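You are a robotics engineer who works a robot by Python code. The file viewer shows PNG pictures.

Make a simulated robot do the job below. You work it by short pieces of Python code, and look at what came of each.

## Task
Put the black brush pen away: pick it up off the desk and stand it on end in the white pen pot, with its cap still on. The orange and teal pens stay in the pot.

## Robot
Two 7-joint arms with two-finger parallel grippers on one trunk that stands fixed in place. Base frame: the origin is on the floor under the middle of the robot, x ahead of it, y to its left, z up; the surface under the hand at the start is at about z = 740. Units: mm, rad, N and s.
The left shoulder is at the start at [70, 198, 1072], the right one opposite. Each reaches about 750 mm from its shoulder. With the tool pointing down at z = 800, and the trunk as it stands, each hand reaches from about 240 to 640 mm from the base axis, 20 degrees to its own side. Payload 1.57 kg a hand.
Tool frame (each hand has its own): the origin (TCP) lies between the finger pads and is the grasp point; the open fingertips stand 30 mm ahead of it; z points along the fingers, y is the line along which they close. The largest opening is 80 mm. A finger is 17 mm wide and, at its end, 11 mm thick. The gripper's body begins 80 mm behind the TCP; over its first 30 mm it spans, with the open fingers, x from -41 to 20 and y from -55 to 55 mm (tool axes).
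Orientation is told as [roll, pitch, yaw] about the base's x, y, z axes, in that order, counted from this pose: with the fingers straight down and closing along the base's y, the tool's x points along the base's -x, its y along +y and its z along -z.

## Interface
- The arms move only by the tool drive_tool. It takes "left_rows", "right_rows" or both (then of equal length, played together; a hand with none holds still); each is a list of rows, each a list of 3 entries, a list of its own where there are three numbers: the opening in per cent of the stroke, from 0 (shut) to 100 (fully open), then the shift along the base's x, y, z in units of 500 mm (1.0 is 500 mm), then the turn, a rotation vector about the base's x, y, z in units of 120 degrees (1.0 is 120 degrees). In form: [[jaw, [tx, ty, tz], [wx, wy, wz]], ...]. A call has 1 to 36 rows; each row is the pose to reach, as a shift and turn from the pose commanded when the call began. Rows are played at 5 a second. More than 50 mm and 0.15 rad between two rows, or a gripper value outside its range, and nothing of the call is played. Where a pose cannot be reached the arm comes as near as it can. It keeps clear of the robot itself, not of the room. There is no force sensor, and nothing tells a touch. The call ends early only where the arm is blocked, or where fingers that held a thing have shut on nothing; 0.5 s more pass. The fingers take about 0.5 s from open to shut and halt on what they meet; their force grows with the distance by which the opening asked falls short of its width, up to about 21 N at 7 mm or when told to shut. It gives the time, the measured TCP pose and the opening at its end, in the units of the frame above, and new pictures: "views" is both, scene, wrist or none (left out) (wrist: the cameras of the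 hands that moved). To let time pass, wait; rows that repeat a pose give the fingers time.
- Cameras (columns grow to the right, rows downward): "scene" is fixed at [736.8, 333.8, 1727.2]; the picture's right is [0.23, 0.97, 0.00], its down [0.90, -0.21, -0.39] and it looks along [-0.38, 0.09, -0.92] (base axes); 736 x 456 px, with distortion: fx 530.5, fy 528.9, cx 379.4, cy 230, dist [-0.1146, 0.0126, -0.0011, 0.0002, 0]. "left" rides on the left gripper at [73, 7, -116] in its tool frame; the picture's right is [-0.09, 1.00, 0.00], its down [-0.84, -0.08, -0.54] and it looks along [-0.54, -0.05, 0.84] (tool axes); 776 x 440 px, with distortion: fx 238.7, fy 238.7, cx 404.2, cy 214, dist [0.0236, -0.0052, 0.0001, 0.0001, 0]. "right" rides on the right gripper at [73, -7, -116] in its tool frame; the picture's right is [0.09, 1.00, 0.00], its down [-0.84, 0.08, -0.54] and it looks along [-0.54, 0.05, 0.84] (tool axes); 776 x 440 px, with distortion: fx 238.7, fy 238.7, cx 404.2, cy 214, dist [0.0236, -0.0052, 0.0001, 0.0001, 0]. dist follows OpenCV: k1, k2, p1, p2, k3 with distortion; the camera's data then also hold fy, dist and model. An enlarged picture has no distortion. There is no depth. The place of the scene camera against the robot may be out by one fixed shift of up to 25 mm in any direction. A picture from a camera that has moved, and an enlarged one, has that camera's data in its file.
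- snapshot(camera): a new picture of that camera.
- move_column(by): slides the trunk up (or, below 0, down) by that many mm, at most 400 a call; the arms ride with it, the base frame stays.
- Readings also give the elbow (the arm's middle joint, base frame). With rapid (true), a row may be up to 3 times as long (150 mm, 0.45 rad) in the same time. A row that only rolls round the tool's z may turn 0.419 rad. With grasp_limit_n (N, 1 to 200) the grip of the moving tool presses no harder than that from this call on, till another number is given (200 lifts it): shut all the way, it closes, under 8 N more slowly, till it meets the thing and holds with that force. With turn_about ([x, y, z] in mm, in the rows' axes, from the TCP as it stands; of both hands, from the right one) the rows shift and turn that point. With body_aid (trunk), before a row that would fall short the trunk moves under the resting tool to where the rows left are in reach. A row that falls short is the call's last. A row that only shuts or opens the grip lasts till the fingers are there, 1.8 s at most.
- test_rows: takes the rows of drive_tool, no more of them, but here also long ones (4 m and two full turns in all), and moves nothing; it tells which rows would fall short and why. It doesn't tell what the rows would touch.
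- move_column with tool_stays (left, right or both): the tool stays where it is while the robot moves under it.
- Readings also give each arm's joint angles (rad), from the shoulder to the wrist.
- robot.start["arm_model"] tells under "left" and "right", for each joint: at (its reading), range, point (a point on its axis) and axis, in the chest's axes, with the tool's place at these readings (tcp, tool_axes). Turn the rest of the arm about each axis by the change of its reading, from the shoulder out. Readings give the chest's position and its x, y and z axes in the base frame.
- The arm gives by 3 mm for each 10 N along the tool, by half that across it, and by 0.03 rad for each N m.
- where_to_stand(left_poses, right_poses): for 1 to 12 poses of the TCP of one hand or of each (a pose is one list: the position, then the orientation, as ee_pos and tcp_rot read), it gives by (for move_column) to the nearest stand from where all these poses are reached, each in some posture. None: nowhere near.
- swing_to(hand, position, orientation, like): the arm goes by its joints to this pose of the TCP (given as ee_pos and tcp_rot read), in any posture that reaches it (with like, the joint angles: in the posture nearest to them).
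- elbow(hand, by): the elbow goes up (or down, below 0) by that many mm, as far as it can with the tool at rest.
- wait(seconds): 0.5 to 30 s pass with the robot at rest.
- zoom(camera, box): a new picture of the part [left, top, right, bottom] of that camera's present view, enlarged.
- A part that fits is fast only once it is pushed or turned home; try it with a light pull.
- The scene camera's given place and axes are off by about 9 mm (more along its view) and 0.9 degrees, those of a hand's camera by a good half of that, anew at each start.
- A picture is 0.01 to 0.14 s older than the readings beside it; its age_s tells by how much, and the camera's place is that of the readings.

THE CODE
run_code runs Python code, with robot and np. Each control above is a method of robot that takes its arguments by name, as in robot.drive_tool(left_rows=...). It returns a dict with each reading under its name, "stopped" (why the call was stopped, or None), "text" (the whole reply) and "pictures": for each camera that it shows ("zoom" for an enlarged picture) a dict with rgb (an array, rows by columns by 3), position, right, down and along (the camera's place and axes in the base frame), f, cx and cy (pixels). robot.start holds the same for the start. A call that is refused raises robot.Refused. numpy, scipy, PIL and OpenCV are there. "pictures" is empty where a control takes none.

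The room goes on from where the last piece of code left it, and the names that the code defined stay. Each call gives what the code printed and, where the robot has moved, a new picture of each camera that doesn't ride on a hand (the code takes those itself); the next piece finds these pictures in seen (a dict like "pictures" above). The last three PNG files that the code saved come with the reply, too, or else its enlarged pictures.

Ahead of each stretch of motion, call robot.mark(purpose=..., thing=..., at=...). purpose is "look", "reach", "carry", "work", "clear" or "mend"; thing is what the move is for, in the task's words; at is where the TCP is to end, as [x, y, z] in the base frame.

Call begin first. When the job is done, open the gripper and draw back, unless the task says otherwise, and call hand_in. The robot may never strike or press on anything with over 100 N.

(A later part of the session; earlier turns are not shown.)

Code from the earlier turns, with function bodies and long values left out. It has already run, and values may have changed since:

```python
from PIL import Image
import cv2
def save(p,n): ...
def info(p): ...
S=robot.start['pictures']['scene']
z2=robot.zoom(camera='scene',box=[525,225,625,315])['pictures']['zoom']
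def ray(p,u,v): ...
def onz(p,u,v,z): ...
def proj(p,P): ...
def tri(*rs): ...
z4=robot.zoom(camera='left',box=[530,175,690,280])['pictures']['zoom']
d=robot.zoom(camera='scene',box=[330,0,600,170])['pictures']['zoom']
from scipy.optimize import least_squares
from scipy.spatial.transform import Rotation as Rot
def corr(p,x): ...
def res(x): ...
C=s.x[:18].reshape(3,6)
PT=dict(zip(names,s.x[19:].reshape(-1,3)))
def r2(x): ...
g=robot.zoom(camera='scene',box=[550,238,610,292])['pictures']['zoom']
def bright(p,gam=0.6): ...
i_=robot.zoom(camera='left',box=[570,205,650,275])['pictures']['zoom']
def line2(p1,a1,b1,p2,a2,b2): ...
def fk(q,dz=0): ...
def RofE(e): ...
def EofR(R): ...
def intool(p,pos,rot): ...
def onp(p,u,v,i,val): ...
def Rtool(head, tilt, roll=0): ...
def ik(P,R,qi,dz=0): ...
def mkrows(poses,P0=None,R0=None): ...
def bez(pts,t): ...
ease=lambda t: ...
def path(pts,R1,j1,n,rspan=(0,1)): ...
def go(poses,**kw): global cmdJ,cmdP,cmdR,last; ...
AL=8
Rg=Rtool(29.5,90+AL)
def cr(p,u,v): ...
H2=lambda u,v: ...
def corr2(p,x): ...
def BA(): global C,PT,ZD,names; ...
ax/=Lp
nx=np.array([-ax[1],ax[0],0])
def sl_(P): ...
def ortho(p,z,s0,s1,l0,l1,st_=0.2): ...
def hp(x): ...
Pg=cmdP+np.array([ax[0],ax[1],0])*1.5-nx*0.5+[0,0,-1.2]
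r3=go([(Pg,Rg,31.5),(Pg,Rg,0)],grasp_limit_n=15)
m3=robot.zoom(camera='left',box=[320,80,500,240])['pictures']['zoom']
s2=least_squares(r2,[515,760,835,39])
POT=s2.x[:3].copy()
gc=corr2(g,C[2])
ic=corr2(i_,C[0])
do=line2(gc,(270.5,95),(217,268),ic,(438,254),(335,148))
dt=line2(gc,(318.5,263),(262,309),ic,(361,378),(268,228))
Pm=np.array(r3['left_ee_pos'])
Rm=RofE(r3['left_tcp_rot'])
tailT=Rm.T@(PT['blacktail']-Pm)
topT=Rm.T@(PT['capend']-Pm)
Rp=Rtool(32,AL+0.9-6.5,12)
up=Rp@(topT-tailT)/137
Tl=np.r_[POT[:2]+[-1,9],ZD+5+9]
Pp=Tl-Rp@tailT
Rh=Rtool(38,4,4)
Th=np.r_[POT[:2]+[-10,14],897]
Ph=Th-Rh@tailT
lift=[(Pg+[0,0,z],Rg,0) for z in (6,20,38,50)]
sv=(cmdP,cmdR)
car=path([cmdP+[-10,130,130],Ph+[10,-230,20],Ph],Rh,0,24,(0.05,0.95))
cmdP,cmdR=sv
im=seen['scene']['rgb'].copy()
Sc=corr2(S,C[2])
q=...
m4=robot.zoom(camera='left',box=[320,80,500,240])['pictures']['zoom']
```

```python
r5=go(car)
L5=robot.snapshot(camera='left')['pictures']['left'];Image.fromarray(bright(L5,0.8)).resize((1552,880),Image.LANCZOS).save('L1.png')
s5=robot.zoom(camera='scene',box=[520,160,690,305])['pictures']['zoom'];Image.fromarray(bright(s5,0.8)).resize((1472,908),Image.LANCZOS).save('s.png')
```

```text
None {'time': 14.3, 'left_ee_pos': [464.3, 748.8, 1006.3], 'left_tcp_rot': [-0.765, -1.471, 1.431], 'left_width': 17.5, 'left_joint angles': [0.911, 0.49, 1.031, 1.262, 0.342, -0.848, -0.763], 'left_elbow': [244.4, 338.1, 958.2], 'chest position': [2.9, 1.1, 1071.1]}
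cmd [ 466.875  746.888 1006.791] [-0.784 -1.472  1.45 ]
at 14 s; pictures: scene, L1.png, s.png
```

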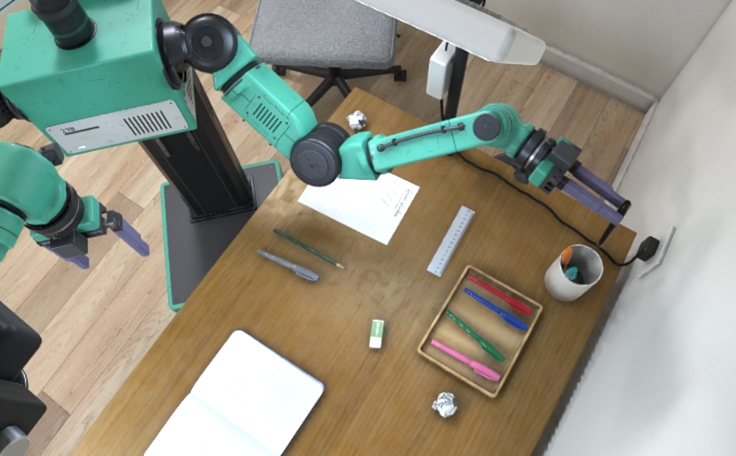

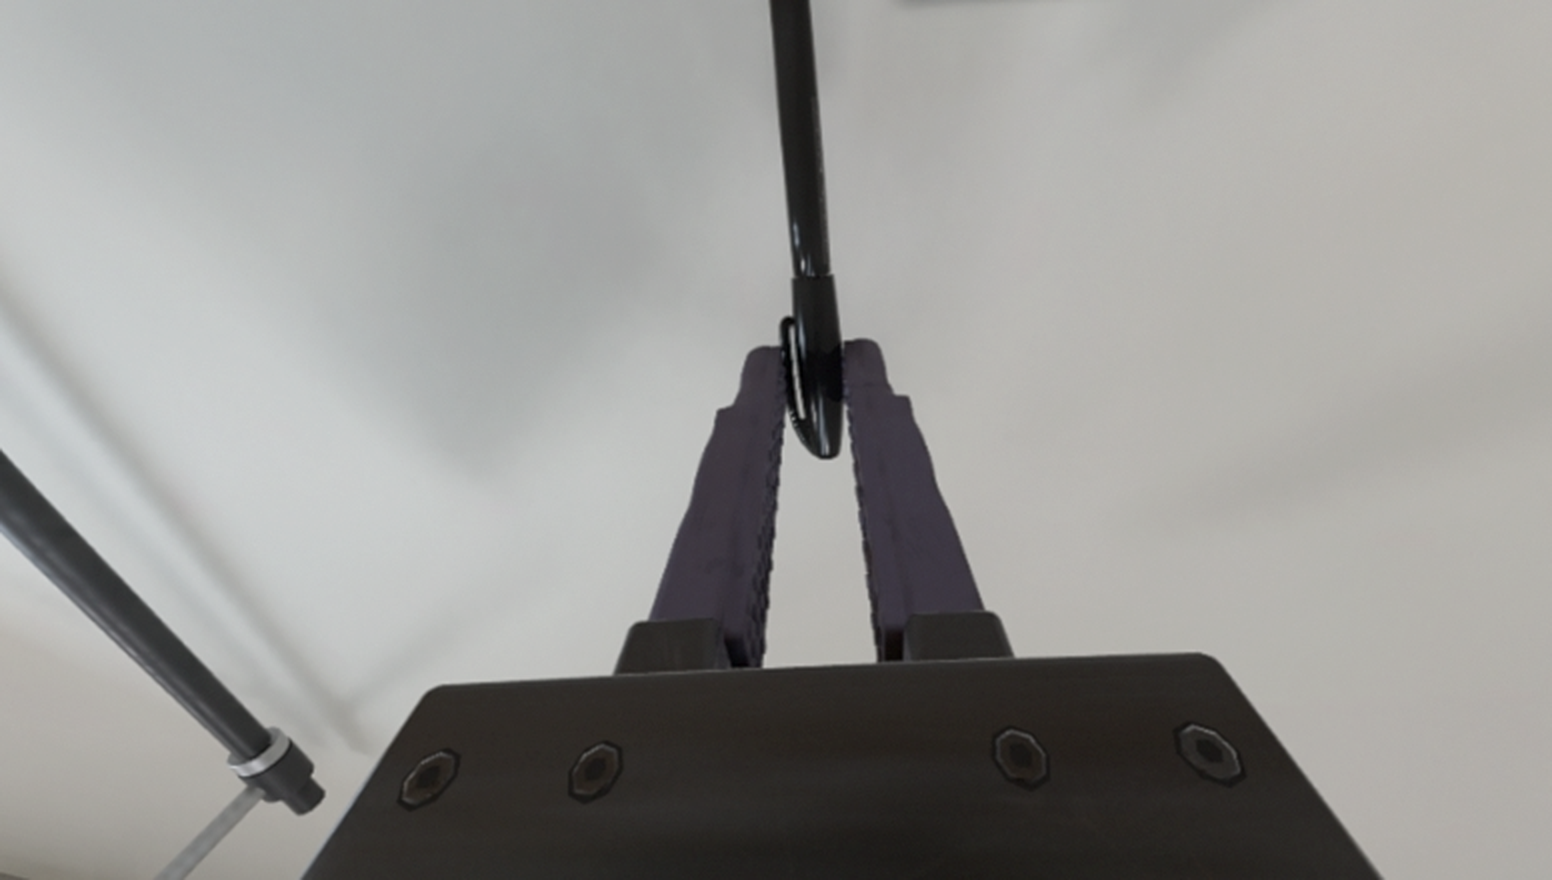

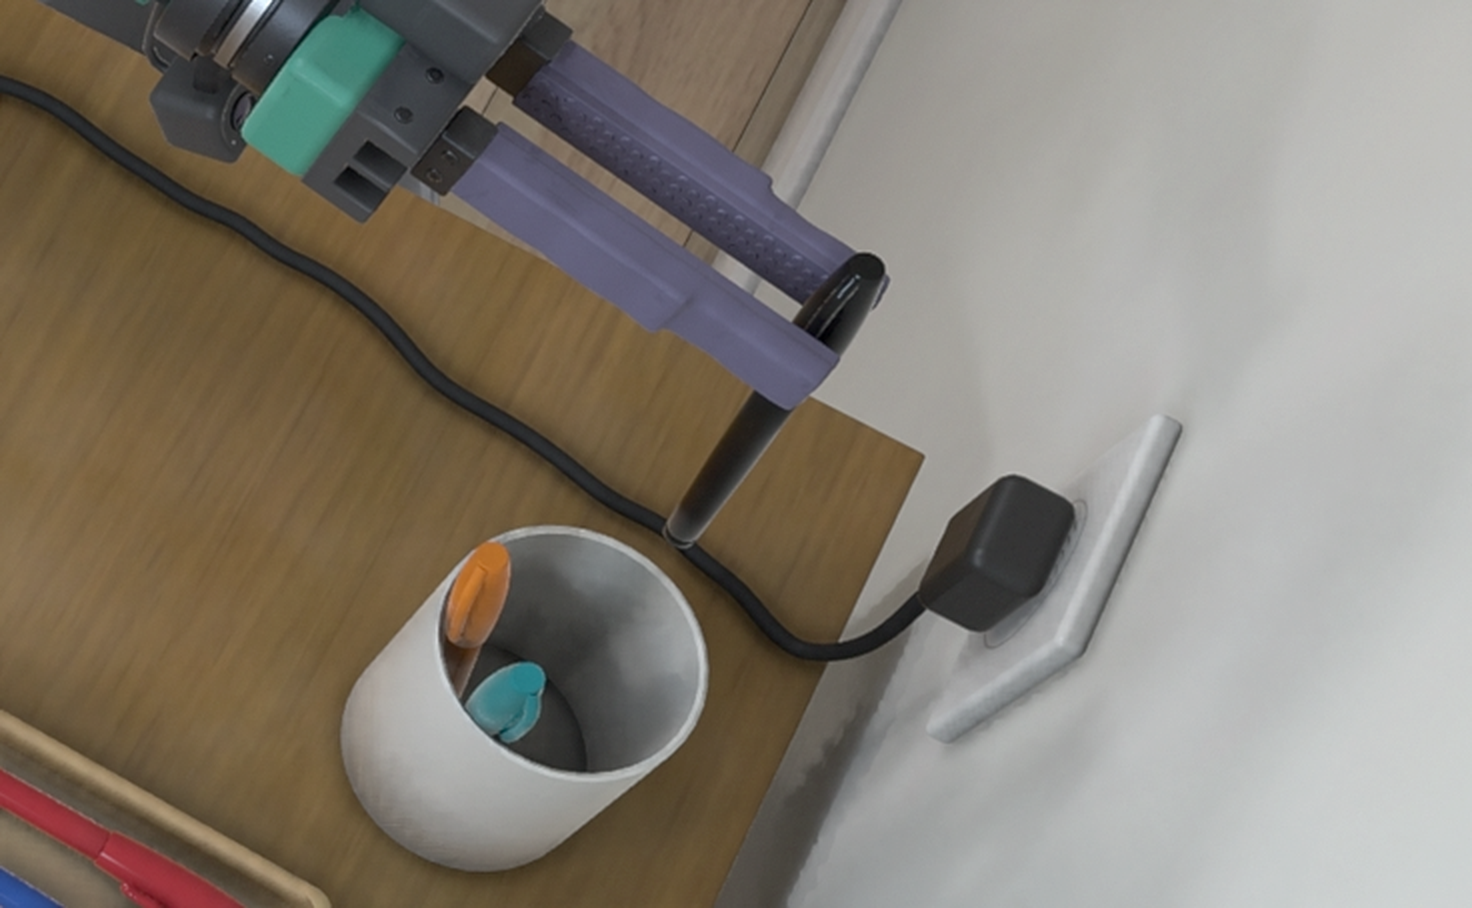

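```python
s5c=corr2(s5,C[2]);P5=np.array(r5['left_ee_pos']);R5=RofE(r5['left_tcp_rot'])
for T,uv in((tailT,(680,531)),(topT,(867,268))):
    W=P5+R5@T;print(W,proj(s5c,W)*2+.5,uv,onz(s5c,*H2(*uv),W[2])-W)
print('tail rel pot',P5+R5@tailT-POT, 'reading-cmd',P5-cmdP)
print('pole',onz(corr2(d,C[2]),312,385,ZD+10))
```

```text
[494.956 766.139 896.431] [681.638 526.245] (680, 531) [ 1.231 -0.993  0.   ]
[ 480.08   766.397 1032.667] [872.728 263.314] (867, 268) [ 0.865 -1.866 -0.   ]
tail rel pot [-12.802  15.826  59.879] reading-cmd [-2.575  1.912 -0.491]
pole [154.774 607.682 748.752]
at 14 s; pictures: none, as the robot has not moved
```

```python
off=np.array([1.6,-0.6,0.5])
dn=path([Pp+off+[0,0,35]],Rp,0,10)
print(robot.test_rows(left_rows=mkrows(dn+[(Pp+off,Rp,0)]))['text'])
r6=go(dn)
L6=robot.zoom(camera='left',box=[170,0,600,250])['pictures']['zoom'];Image.fromarray(bright(L6,0.8)).resize((1552,886),Image.LANCZOS).save('L1.png')
s6=robot.zoom(camera='scene',box=[520,205,640,305])['pictures']['zoom'];Image.fromarray(bright(s6,0.8)).resize((1472,908),Image.LANCZOS).save('s.png')
```

```text
every row is in reach
None {'time': 17.2, 'left_ee_pos': [463.1, 755.1, 895.1], 'left_tcp_rot': [-1.368, -1.359, 1.93], 'left_width': 17.5, 'left_joint angles': [0.742, 0.581, 1.203, 0.983, 0.82, -0.785, -1.073], 'left_elbow': [212.5, 354.7, 934.8], 'chest position': [2.7, 1.3, 1071.1]}
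cmd [465.302 755.55  895.246] [-1.372 -1.357  1.935]
at 17 s; pictures: scene, L1.png, s.png
```

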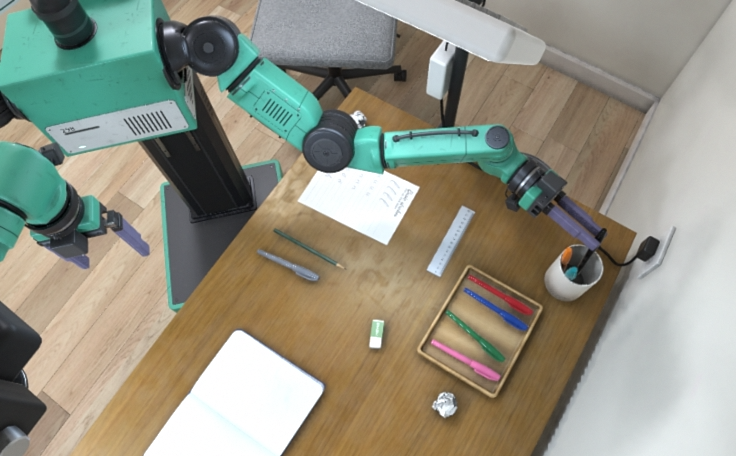

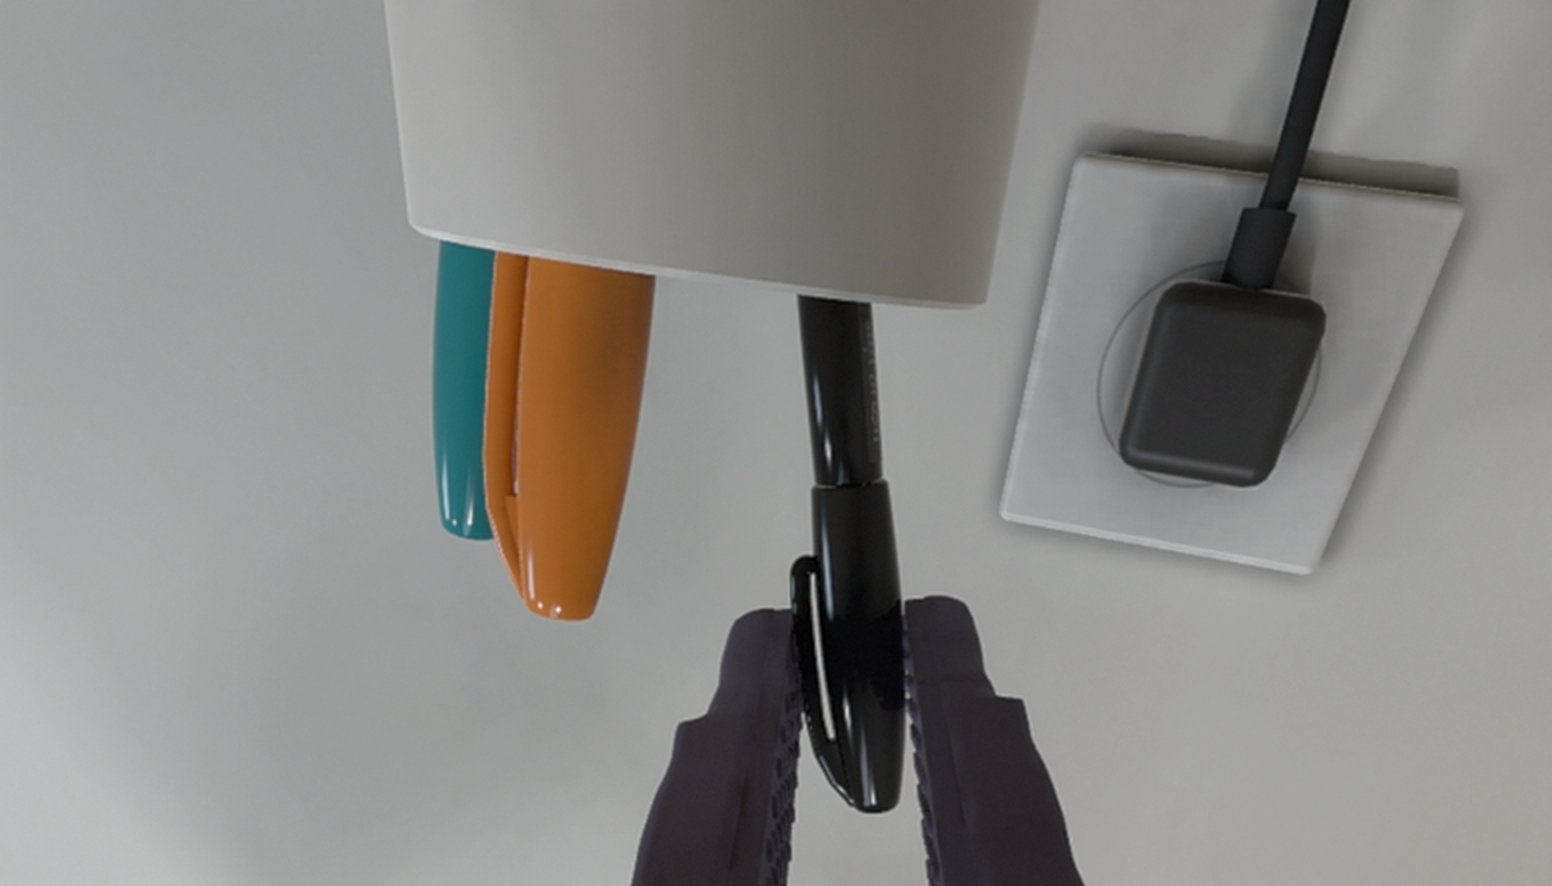

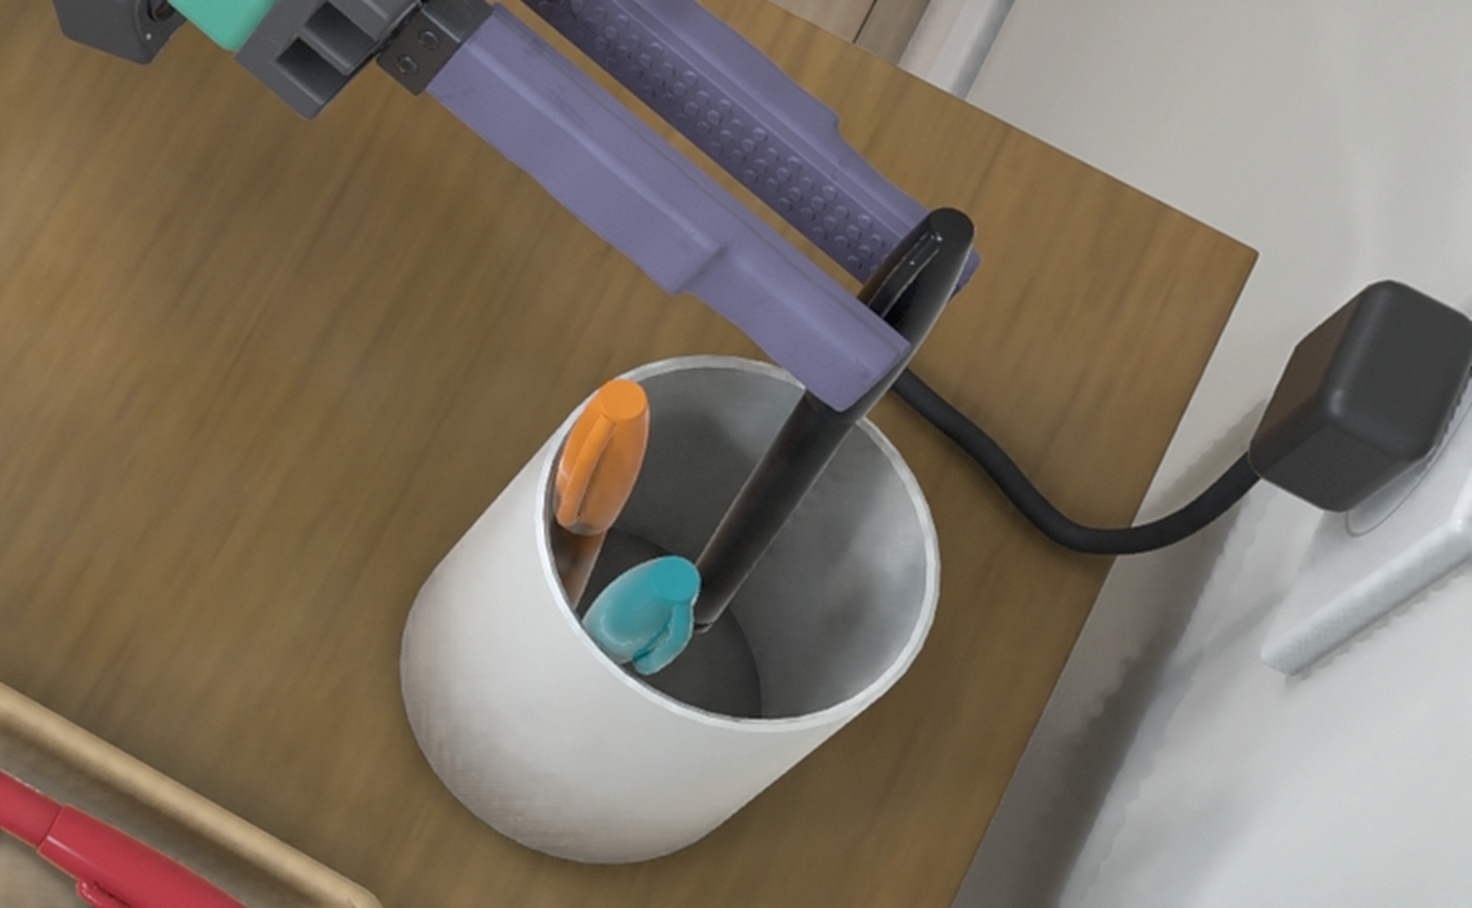

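```python
L6c=corr2(L6,C[0]);s6c=corr2(s6,C[2]);P6=np.array(r6['left_ee_pos']);R6=RofE(r6['left_tcp_rot'])
Ot,e_=tri(ray(L6c,*H2(560,612)),ray(s6c,*H2(623,400)));print('orange',Ot,e_)
print('teal',tri(ray(L6c,*H2(468,534)),ray(s6c,*H2(675,580))))
print('black top',tri(ray(L6c,*H2(874,803)),ray(s6c,*H2(950,230))),P6+R6@topT)
rl,rr=ray(L6c,*H2(410,226)),ray(L6c,*H2(986,304))
u1=rl[1][:2]/np.linalg.norm(rl[1][:2]);u2=rr[1][:2]/np.linalg.norm(rr[1][:2]);ha=np.arccos(u1@u2)/2;D=40/np.sin(ha);cen=rl[0][:2]+D*(u1+u2)/np.linalg.norm(u1+u2)
print('pot',cen,[r_[0][2]+r_[1][2]/np.linalg.norm(r_[1][:2])*D*np.cos(ha) for r_ in(rl,rr)])
rm=ray(L6c,*H2(700,283));print('near rim z',rm[0][2]+rm[1][2]/np.linalg.norm(rm[1][:2])*(D-40))
for dz in (35,39):
    P=P6-[0,0,dz];tl=P+R6@tailT;u_=R6@(topT-tailT)/137
    x=(tl+u_*(837-tl[2])/u_[2])[:2]-cen
    print(dz,'tail',tl[:2]-cen,tl[2],'rim crossing',x,np.linalg.norm(x))
    print(' orange in tool',[R6.T@(Ot+do*t-P) for t in(0,15,30)])
    for T in[(8.5,9,30),(8.5,20,30),(8.5,25,30),(8.5,9,0),(8.5,-9,0)]:
        W=P+R6@np.array(T);print('  ',T,round(np.linalg.norm(W[:2]-cen),1),round(W[2],1))
```

```text
orange [486.379 719.799 880.835] [1.1, 1.1]
teal (array([523.506, 715.787, 881.575]), [1.0, 1.0])
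black top (array([478.832, 773.391, 920.179]), [1.4, 1.4]) [477.932 773.733 921.305]
pot [507.244 751.021] [np.float64(838.8440712742016), np.float64(838.5313583814767)]
near rim z 839.4889052678374
35 tail [-1.232  7.342] 753.0511304075186 rim crossing [-18.922  17.025] 25.454174971479834
 orange in tool [array([-11.604, -45.644,   0.195]), array([  2.349, -41.093,   3.292]), array([ 16.302, -36.541,   6.389])]
   (8.5, 9, 30) 34.4 848.7
   (8.5, 20, 30) 45.0 846.4
   (8.5, 25, 30) 49.9 845.4
   (8.5, 9, 0) 49.2 849.9
   (8.5, -9, 0) 39.1 853.6
39 tail [-1.232  7.342] 749.0511304075186 rim crossing [-19.765  17.487] 26.3902925033445
 orange in tool [array([-15.515, -46.468,   0.026]), array([ -1.562, -41.916,   3.123]), array([ 12.392, -37.365,   6.22 ])]
   (8.5, 9, 30) 34.4 844.7
   (8.5, 20, 30) 45.0 842.4
   (8.5, 25, 30) 49.9 841.4
   (8.5, 9, 0) 49.2 845.9
   (8.5, -9, 0) 39.1 849.6
at 17 s; pictures: none, as the robot has not moved
```

```python
lf=np.array([-np.sin(np.radians(32)),np.cos(np.radians(32)),0])
Pf=cmdP+lf*2.5+[0,0,-39.5]
robot.mark(purpose='carry',thing='black brush pen',at=[float(v) for v in Pf])
r7=go(path([Pf],Rp,0,5))
L7=robot.zoom(camera='left',box=[170,50,600,300])['pictures']['zoom'];Image.fromarray(bright(L7,0.8)).resize((1552,886),Image.LANCZOS).save('L1.png')
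s7=robot.zoom(camera='scene',box=[520,205,640,305])['pictures']['zoom'];Image.fromarray(bright(s7,0.8)).resize((1472,908),Image.LANCZOS).save('s.png')
```

```text
None {'time': 18.5, 'left_ee_pos': [462.6, 757.1, 857.0], 'left_tcp_rot': [-1.383, -1.359, 1.943], 'left_width': 17.5, 'left_joint angles': [0.709, 0.649, 1.241, 0.792, 0.991, -0.738, -1.269], 'left_elbow': [198.4, 368.8, 941.8], 'chest position': [2.7, 1.2, 1071.1]}
cmd [463.977 757.67  855.746] [-1.372 -1.357  1.935]
at 19 s; pictures: scene, L1.png, s.png
```

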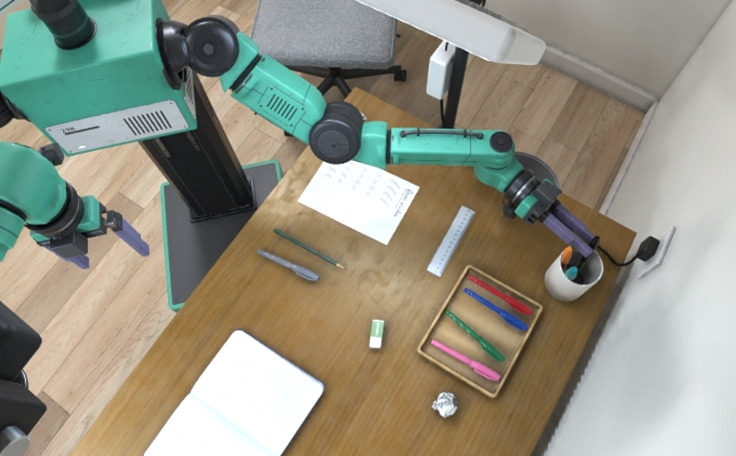

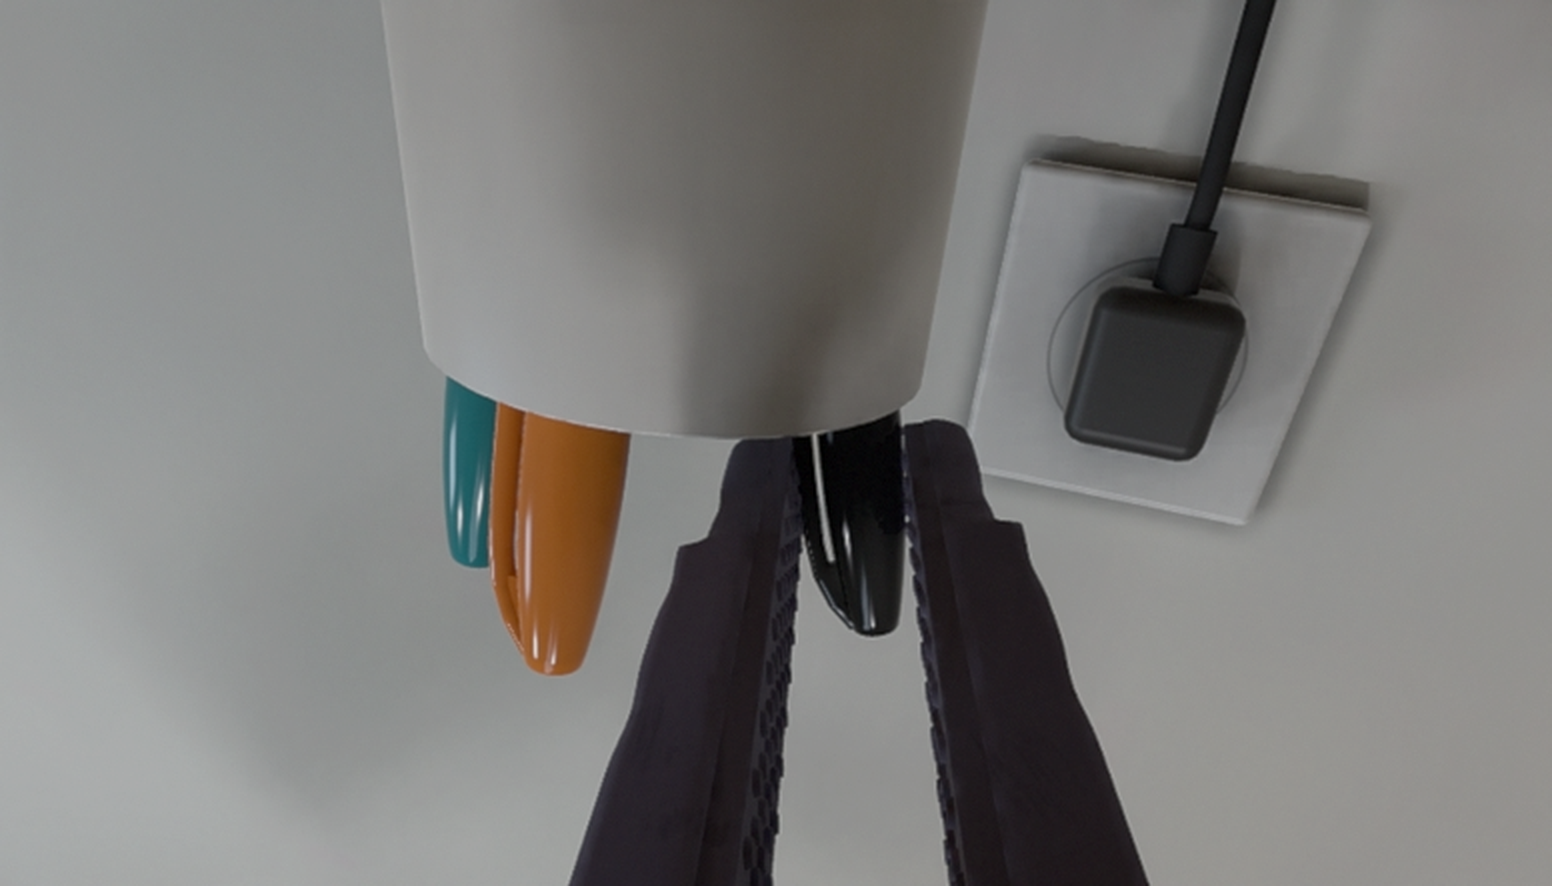

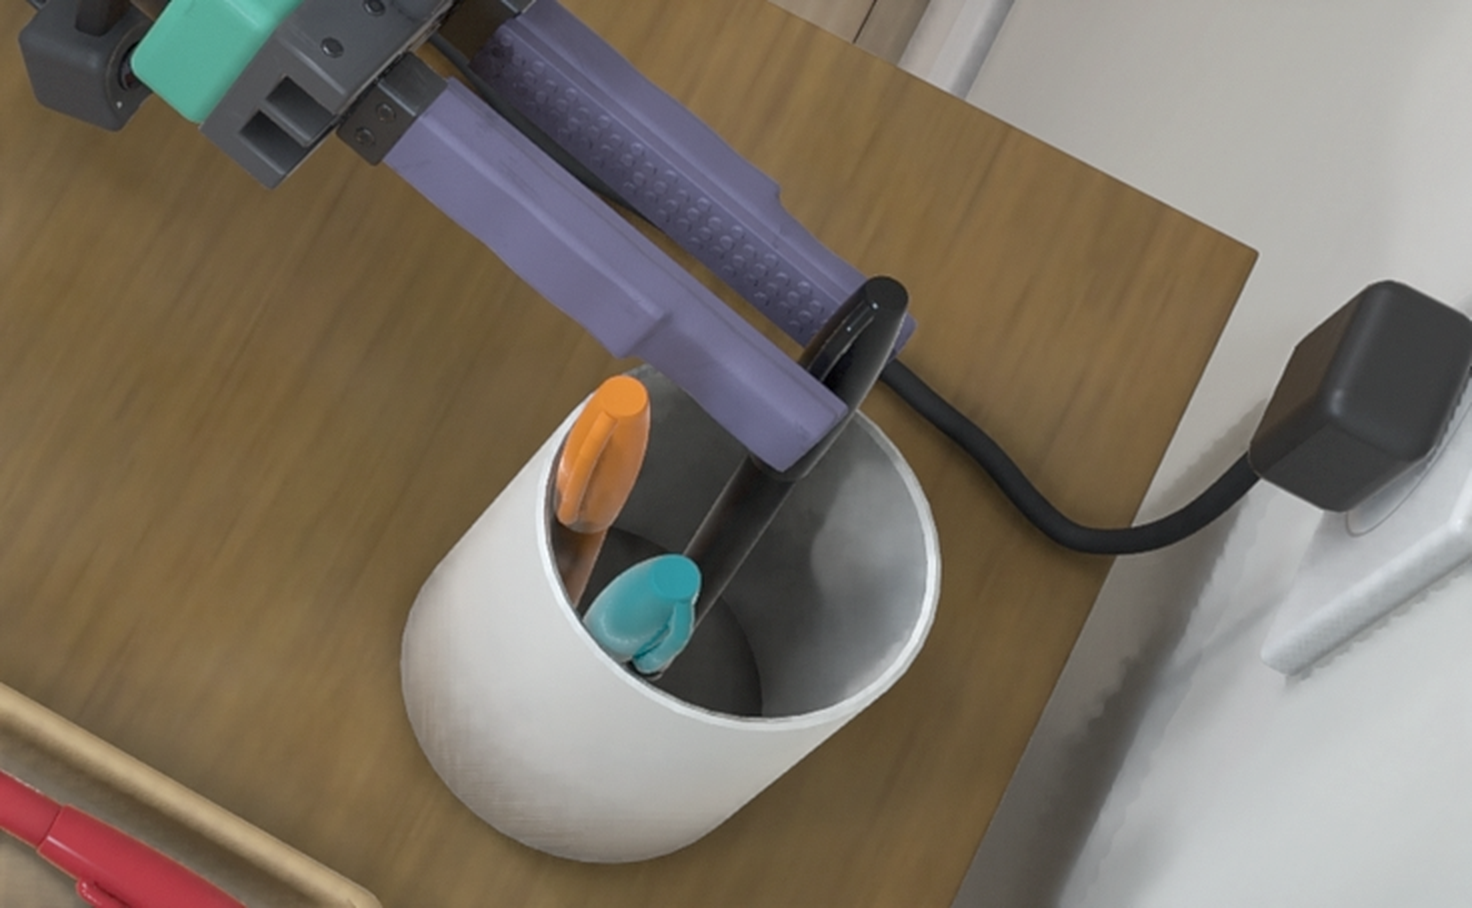

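```python
bk=-np.array([np.cos(np.radians(32)),np.sin(np.radians(32)),0])
Pend=cmdP+bk*45+lf*(-35)+[0,0,95]
robot.mark(purpose='clear',thing='black brush pen',at=[float(v) for v in Pend])
r8=go([(cmdP+[0,0,0.5],Rp,26),(cmdP+[0,0,1.5],Rp,33)])
L8=robot.zoom(camera='left',box=[170,50,600,300])['pictures']['zoom'];Image.fromarray(bright(L8,0.8)).resize((1552,886),Image.LANCZOS).save('L1.png')
s8=robot.zoom(camera='scene',box=[520,205,640,305])['pictures']['zoom'];Image.fromarray(bright(s8,0.8)).resize((1472,908),Image.LANCZOS).save('s.png')
```

```text
None {'time': 19.5, 'left_ee_pos': [461.2, 758.5, 859.0], 'left_tcp_rot': [-1.364, -1.359, 1.925], 'left_width': 26.5, 'left_joint angles': [0.709, 0.644, 1.237, 0.81, 0.976, -0.742, -1.25], 'left_elbow': [198.1, 368.0, 936.5], 'chest position': [2.6, 1.3, 1071.1]}
cmd [463.977 757.67  857.246] [-1.372 -1.357  1.935]
at 20 s; pictures: scene, L1.png, s.png
```

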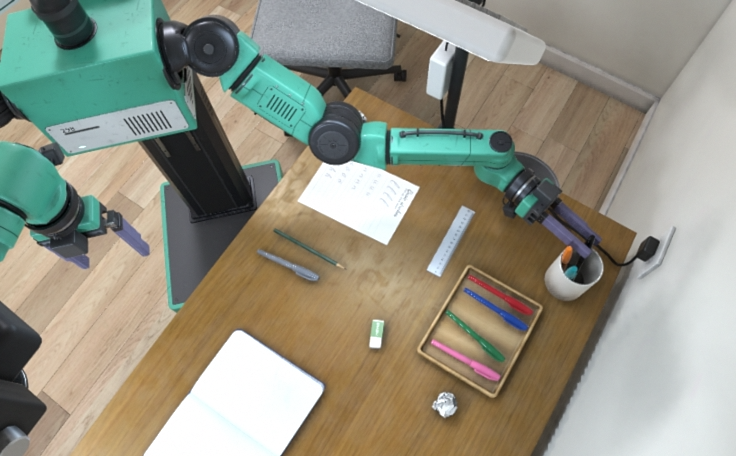

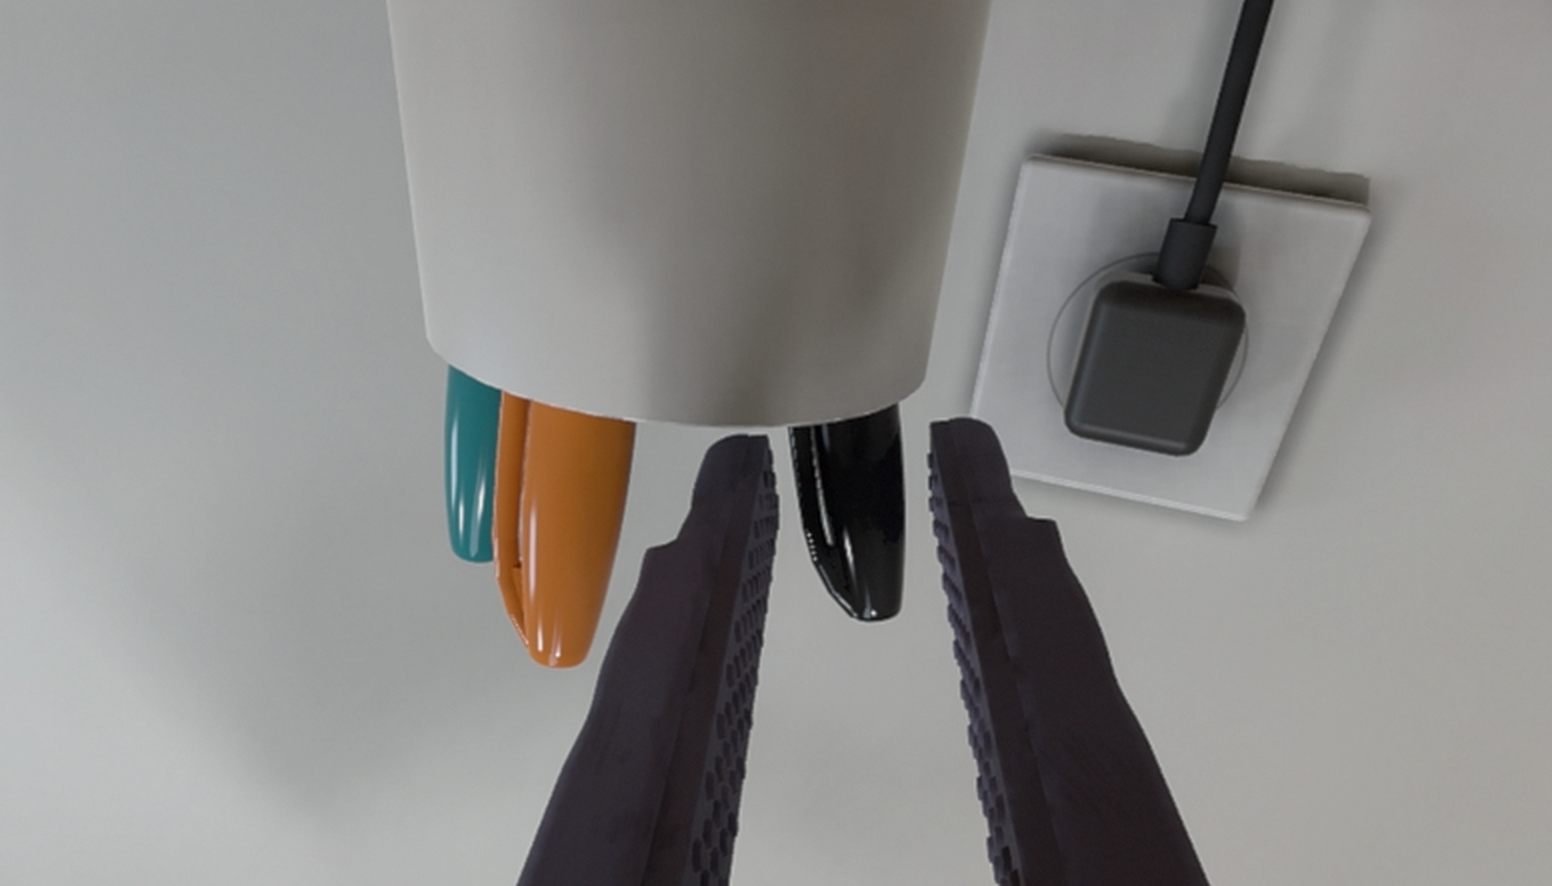

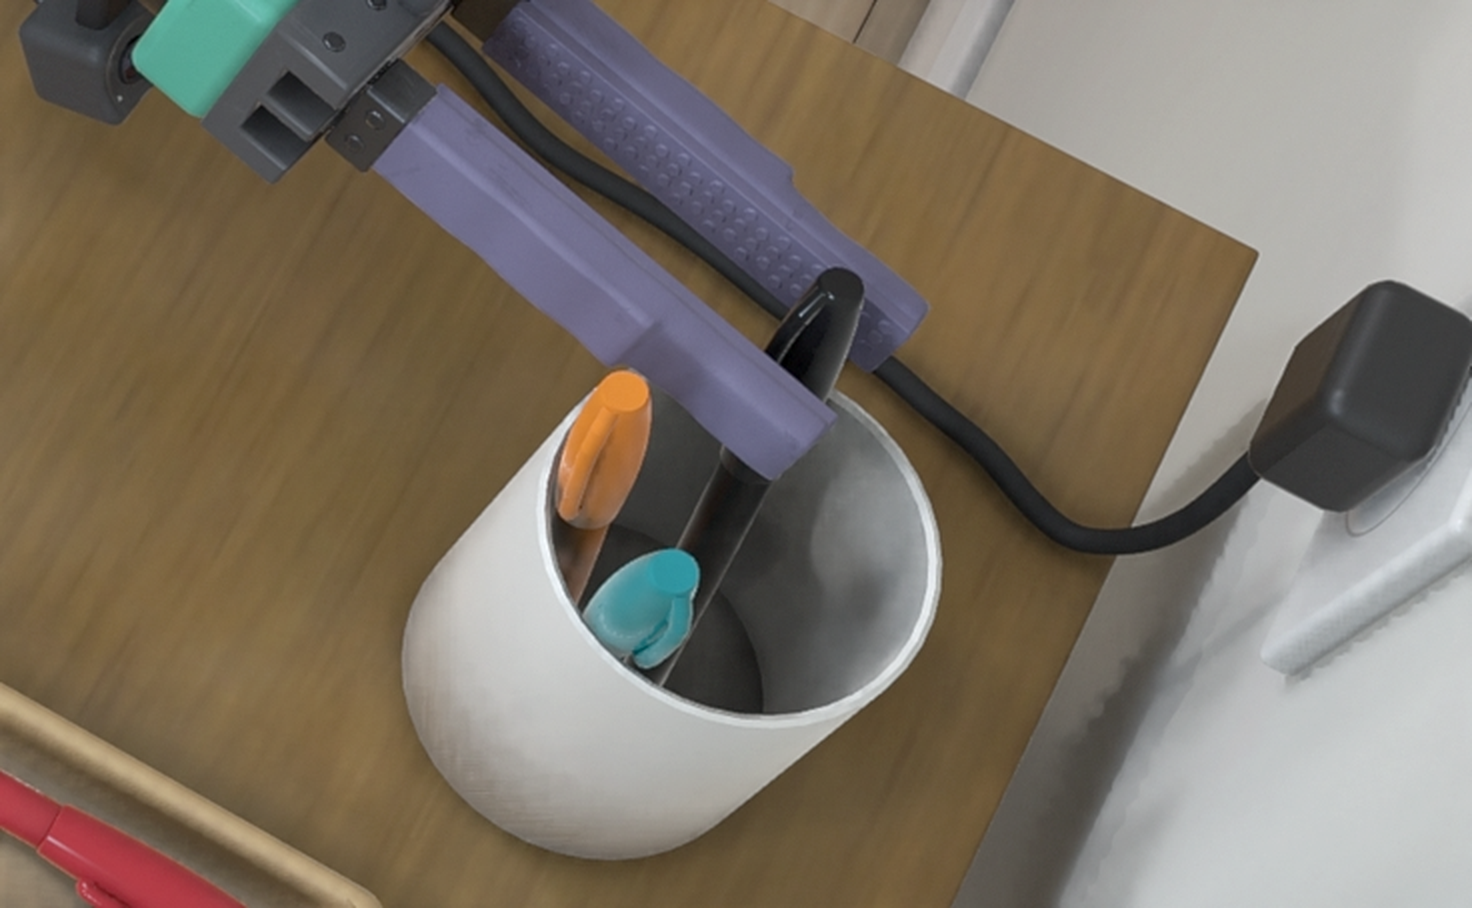

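```python
upT=-Rp[:,0]
Pend=cmdP+bk*70+lf*(-70)+[0,0,90]
ps=path([cmdP+upT*35+bk*22,cmdP+upT*85+bk*40,Pend],Rtool(42,6,4),33,13,(0.45,1))
out=[];jv=33
for P,R,_ in ps:
    if P[2]>915: jv=min(100,jv+17)
    out.append((P,R,jv));print((Rp.T@(P-cmdP)).round(1),P.round(),(P-R[:,2]*210).round(),jv)
t=robot.test_rows(left_rows=mkrows(out));print(t['text'])
if 'every row' in t['text']:
    robot.mark(purpose='clear',thing='black brush pen',at=[float(v) for v in Pend])
    r9=go(out)
    s9=robot.zoom(camera='scene',box=[520,205,640,305])['pictures']['zoom'];Image.fromarray(bright(s9,0.8)).resize((1472,908),Image.LANCZOS).save('s.png')
    L9=robot.snapshot(camera='left')['pictures']['left'];Image.fromarray(bright(L9,0.8)[::-1,::-1]).save('L1.png')
```

```text
[-1.5  0.  -1. ] [463. 757. 859.] [285. 646. 868.] 33
[-6.   0.  -3.7] [460. 757. 863.] [282. 646. 872.] 33
[-13.4  -0.1  -8.1] [456. 756. 871.] [278. 645. 880.] 33
[-23.4  -0.8 -13.9] [451. 754. 881.] [273. 643. 890.] 33
[-35.2  -2.7 -20.7] [445. 751. 893.] [267. 640. 902.] 33
[-47.2  -7.2 -28.4] [440. 746. 906.] [262. 635. 915.] 33
[-58.  -15.  -36.7] [436. 737. 919.] [260. 624. 928.] 50
[-66.2 -26.7 -45.3] [435. 725. 929.] [261. 607. 941.] 67
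[-70.9 -41.6 -53.9] [435. 709. 937.] [265. 586. 952.] 84
[-72.6 -57.7 -61.7] [437. 692. 943.] [272. 562. 960.] 100
[-72.1 -72.5 -68.1] [439. 676. 946.] [279. 541. 966.] 100
[-71.1 -82.8 -72.2] [441. 665. 947.] [285. 527. 968.] 100
[-70.5 -86.6 -73.7] [442. 661. 947.] [287. 521. 969.] 100
every row is in reach
None {'time': 22.9, 'left_ee_pos': [439.2, 661.1, 949.3], 'left_tcp_rot': [-0.585, -1.44, 1.323], 'left_width': 79.4, 'left_joint angles': [0.754, 0.059, 1.121, 1.756, 0.192, -0.873, -0.723], 'left_elbow': [249.2, 240.8, 898.2], 'chest position': [2.8, 0.7, 1070.6]}
cmd [441.708 661.212 947.246] [-0.586 -1.445  1.323]
at 23 s; pictures: scene, s.png, L1.png
```

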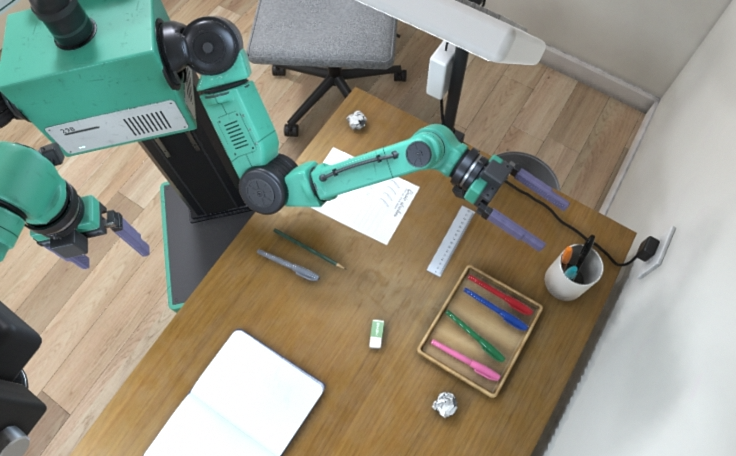

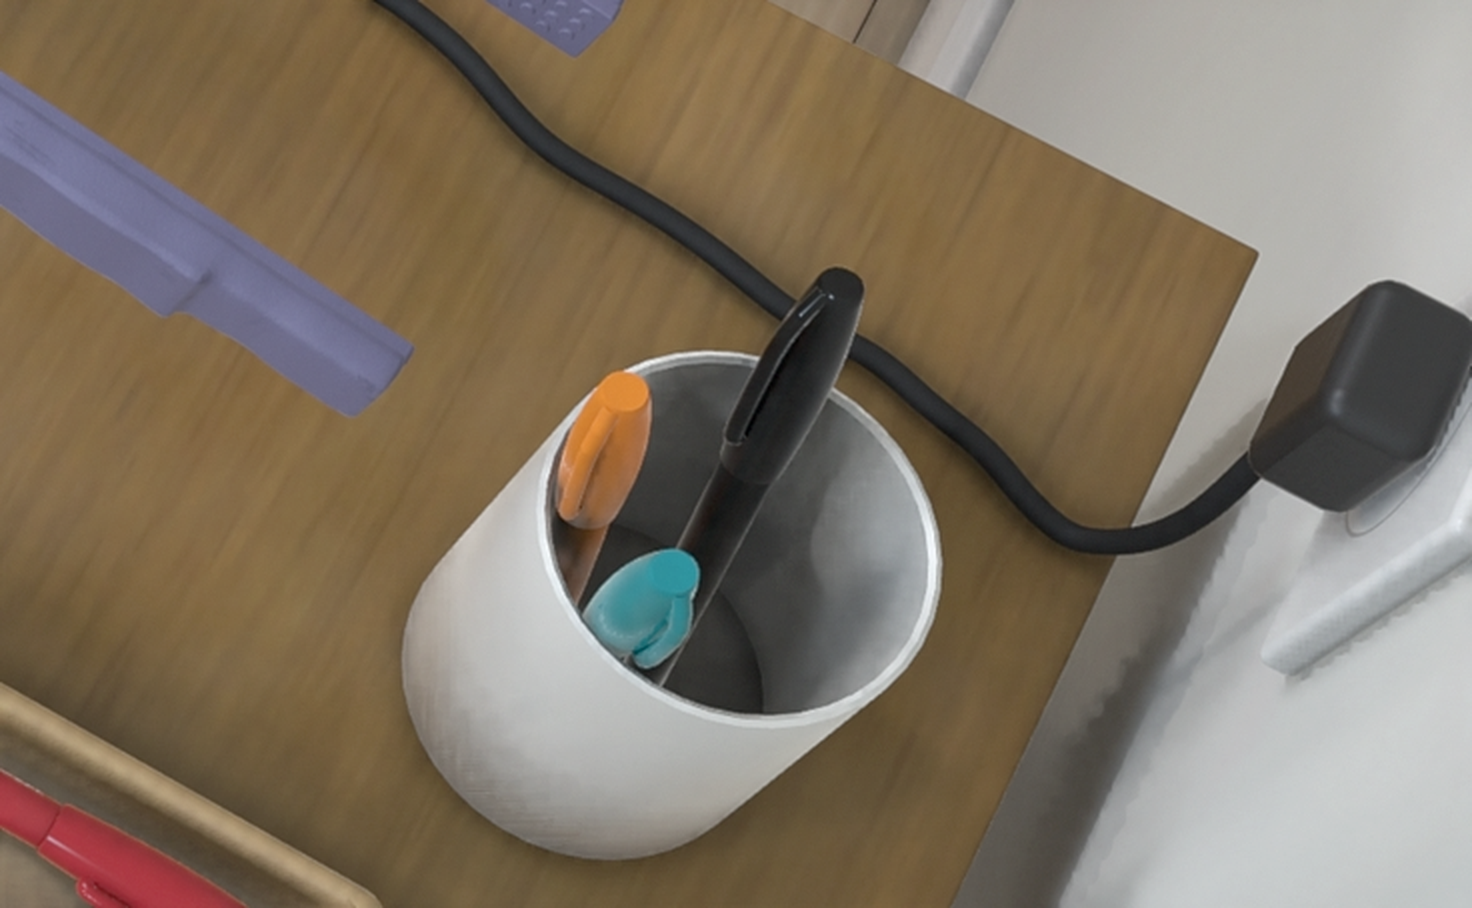

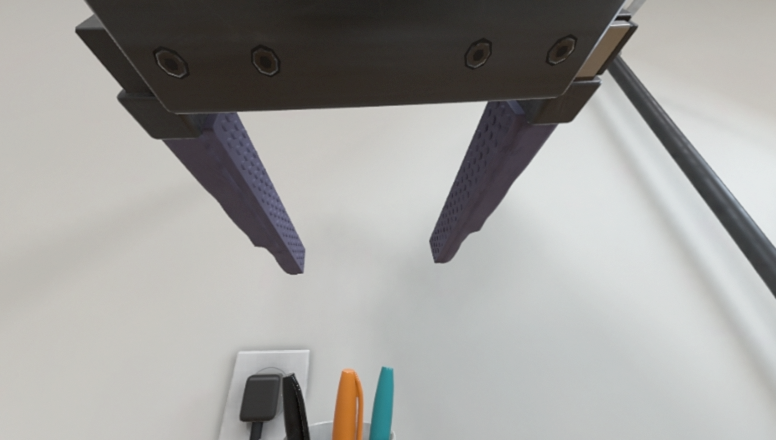

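Request:
hand_in()

```text
Handed in.
```

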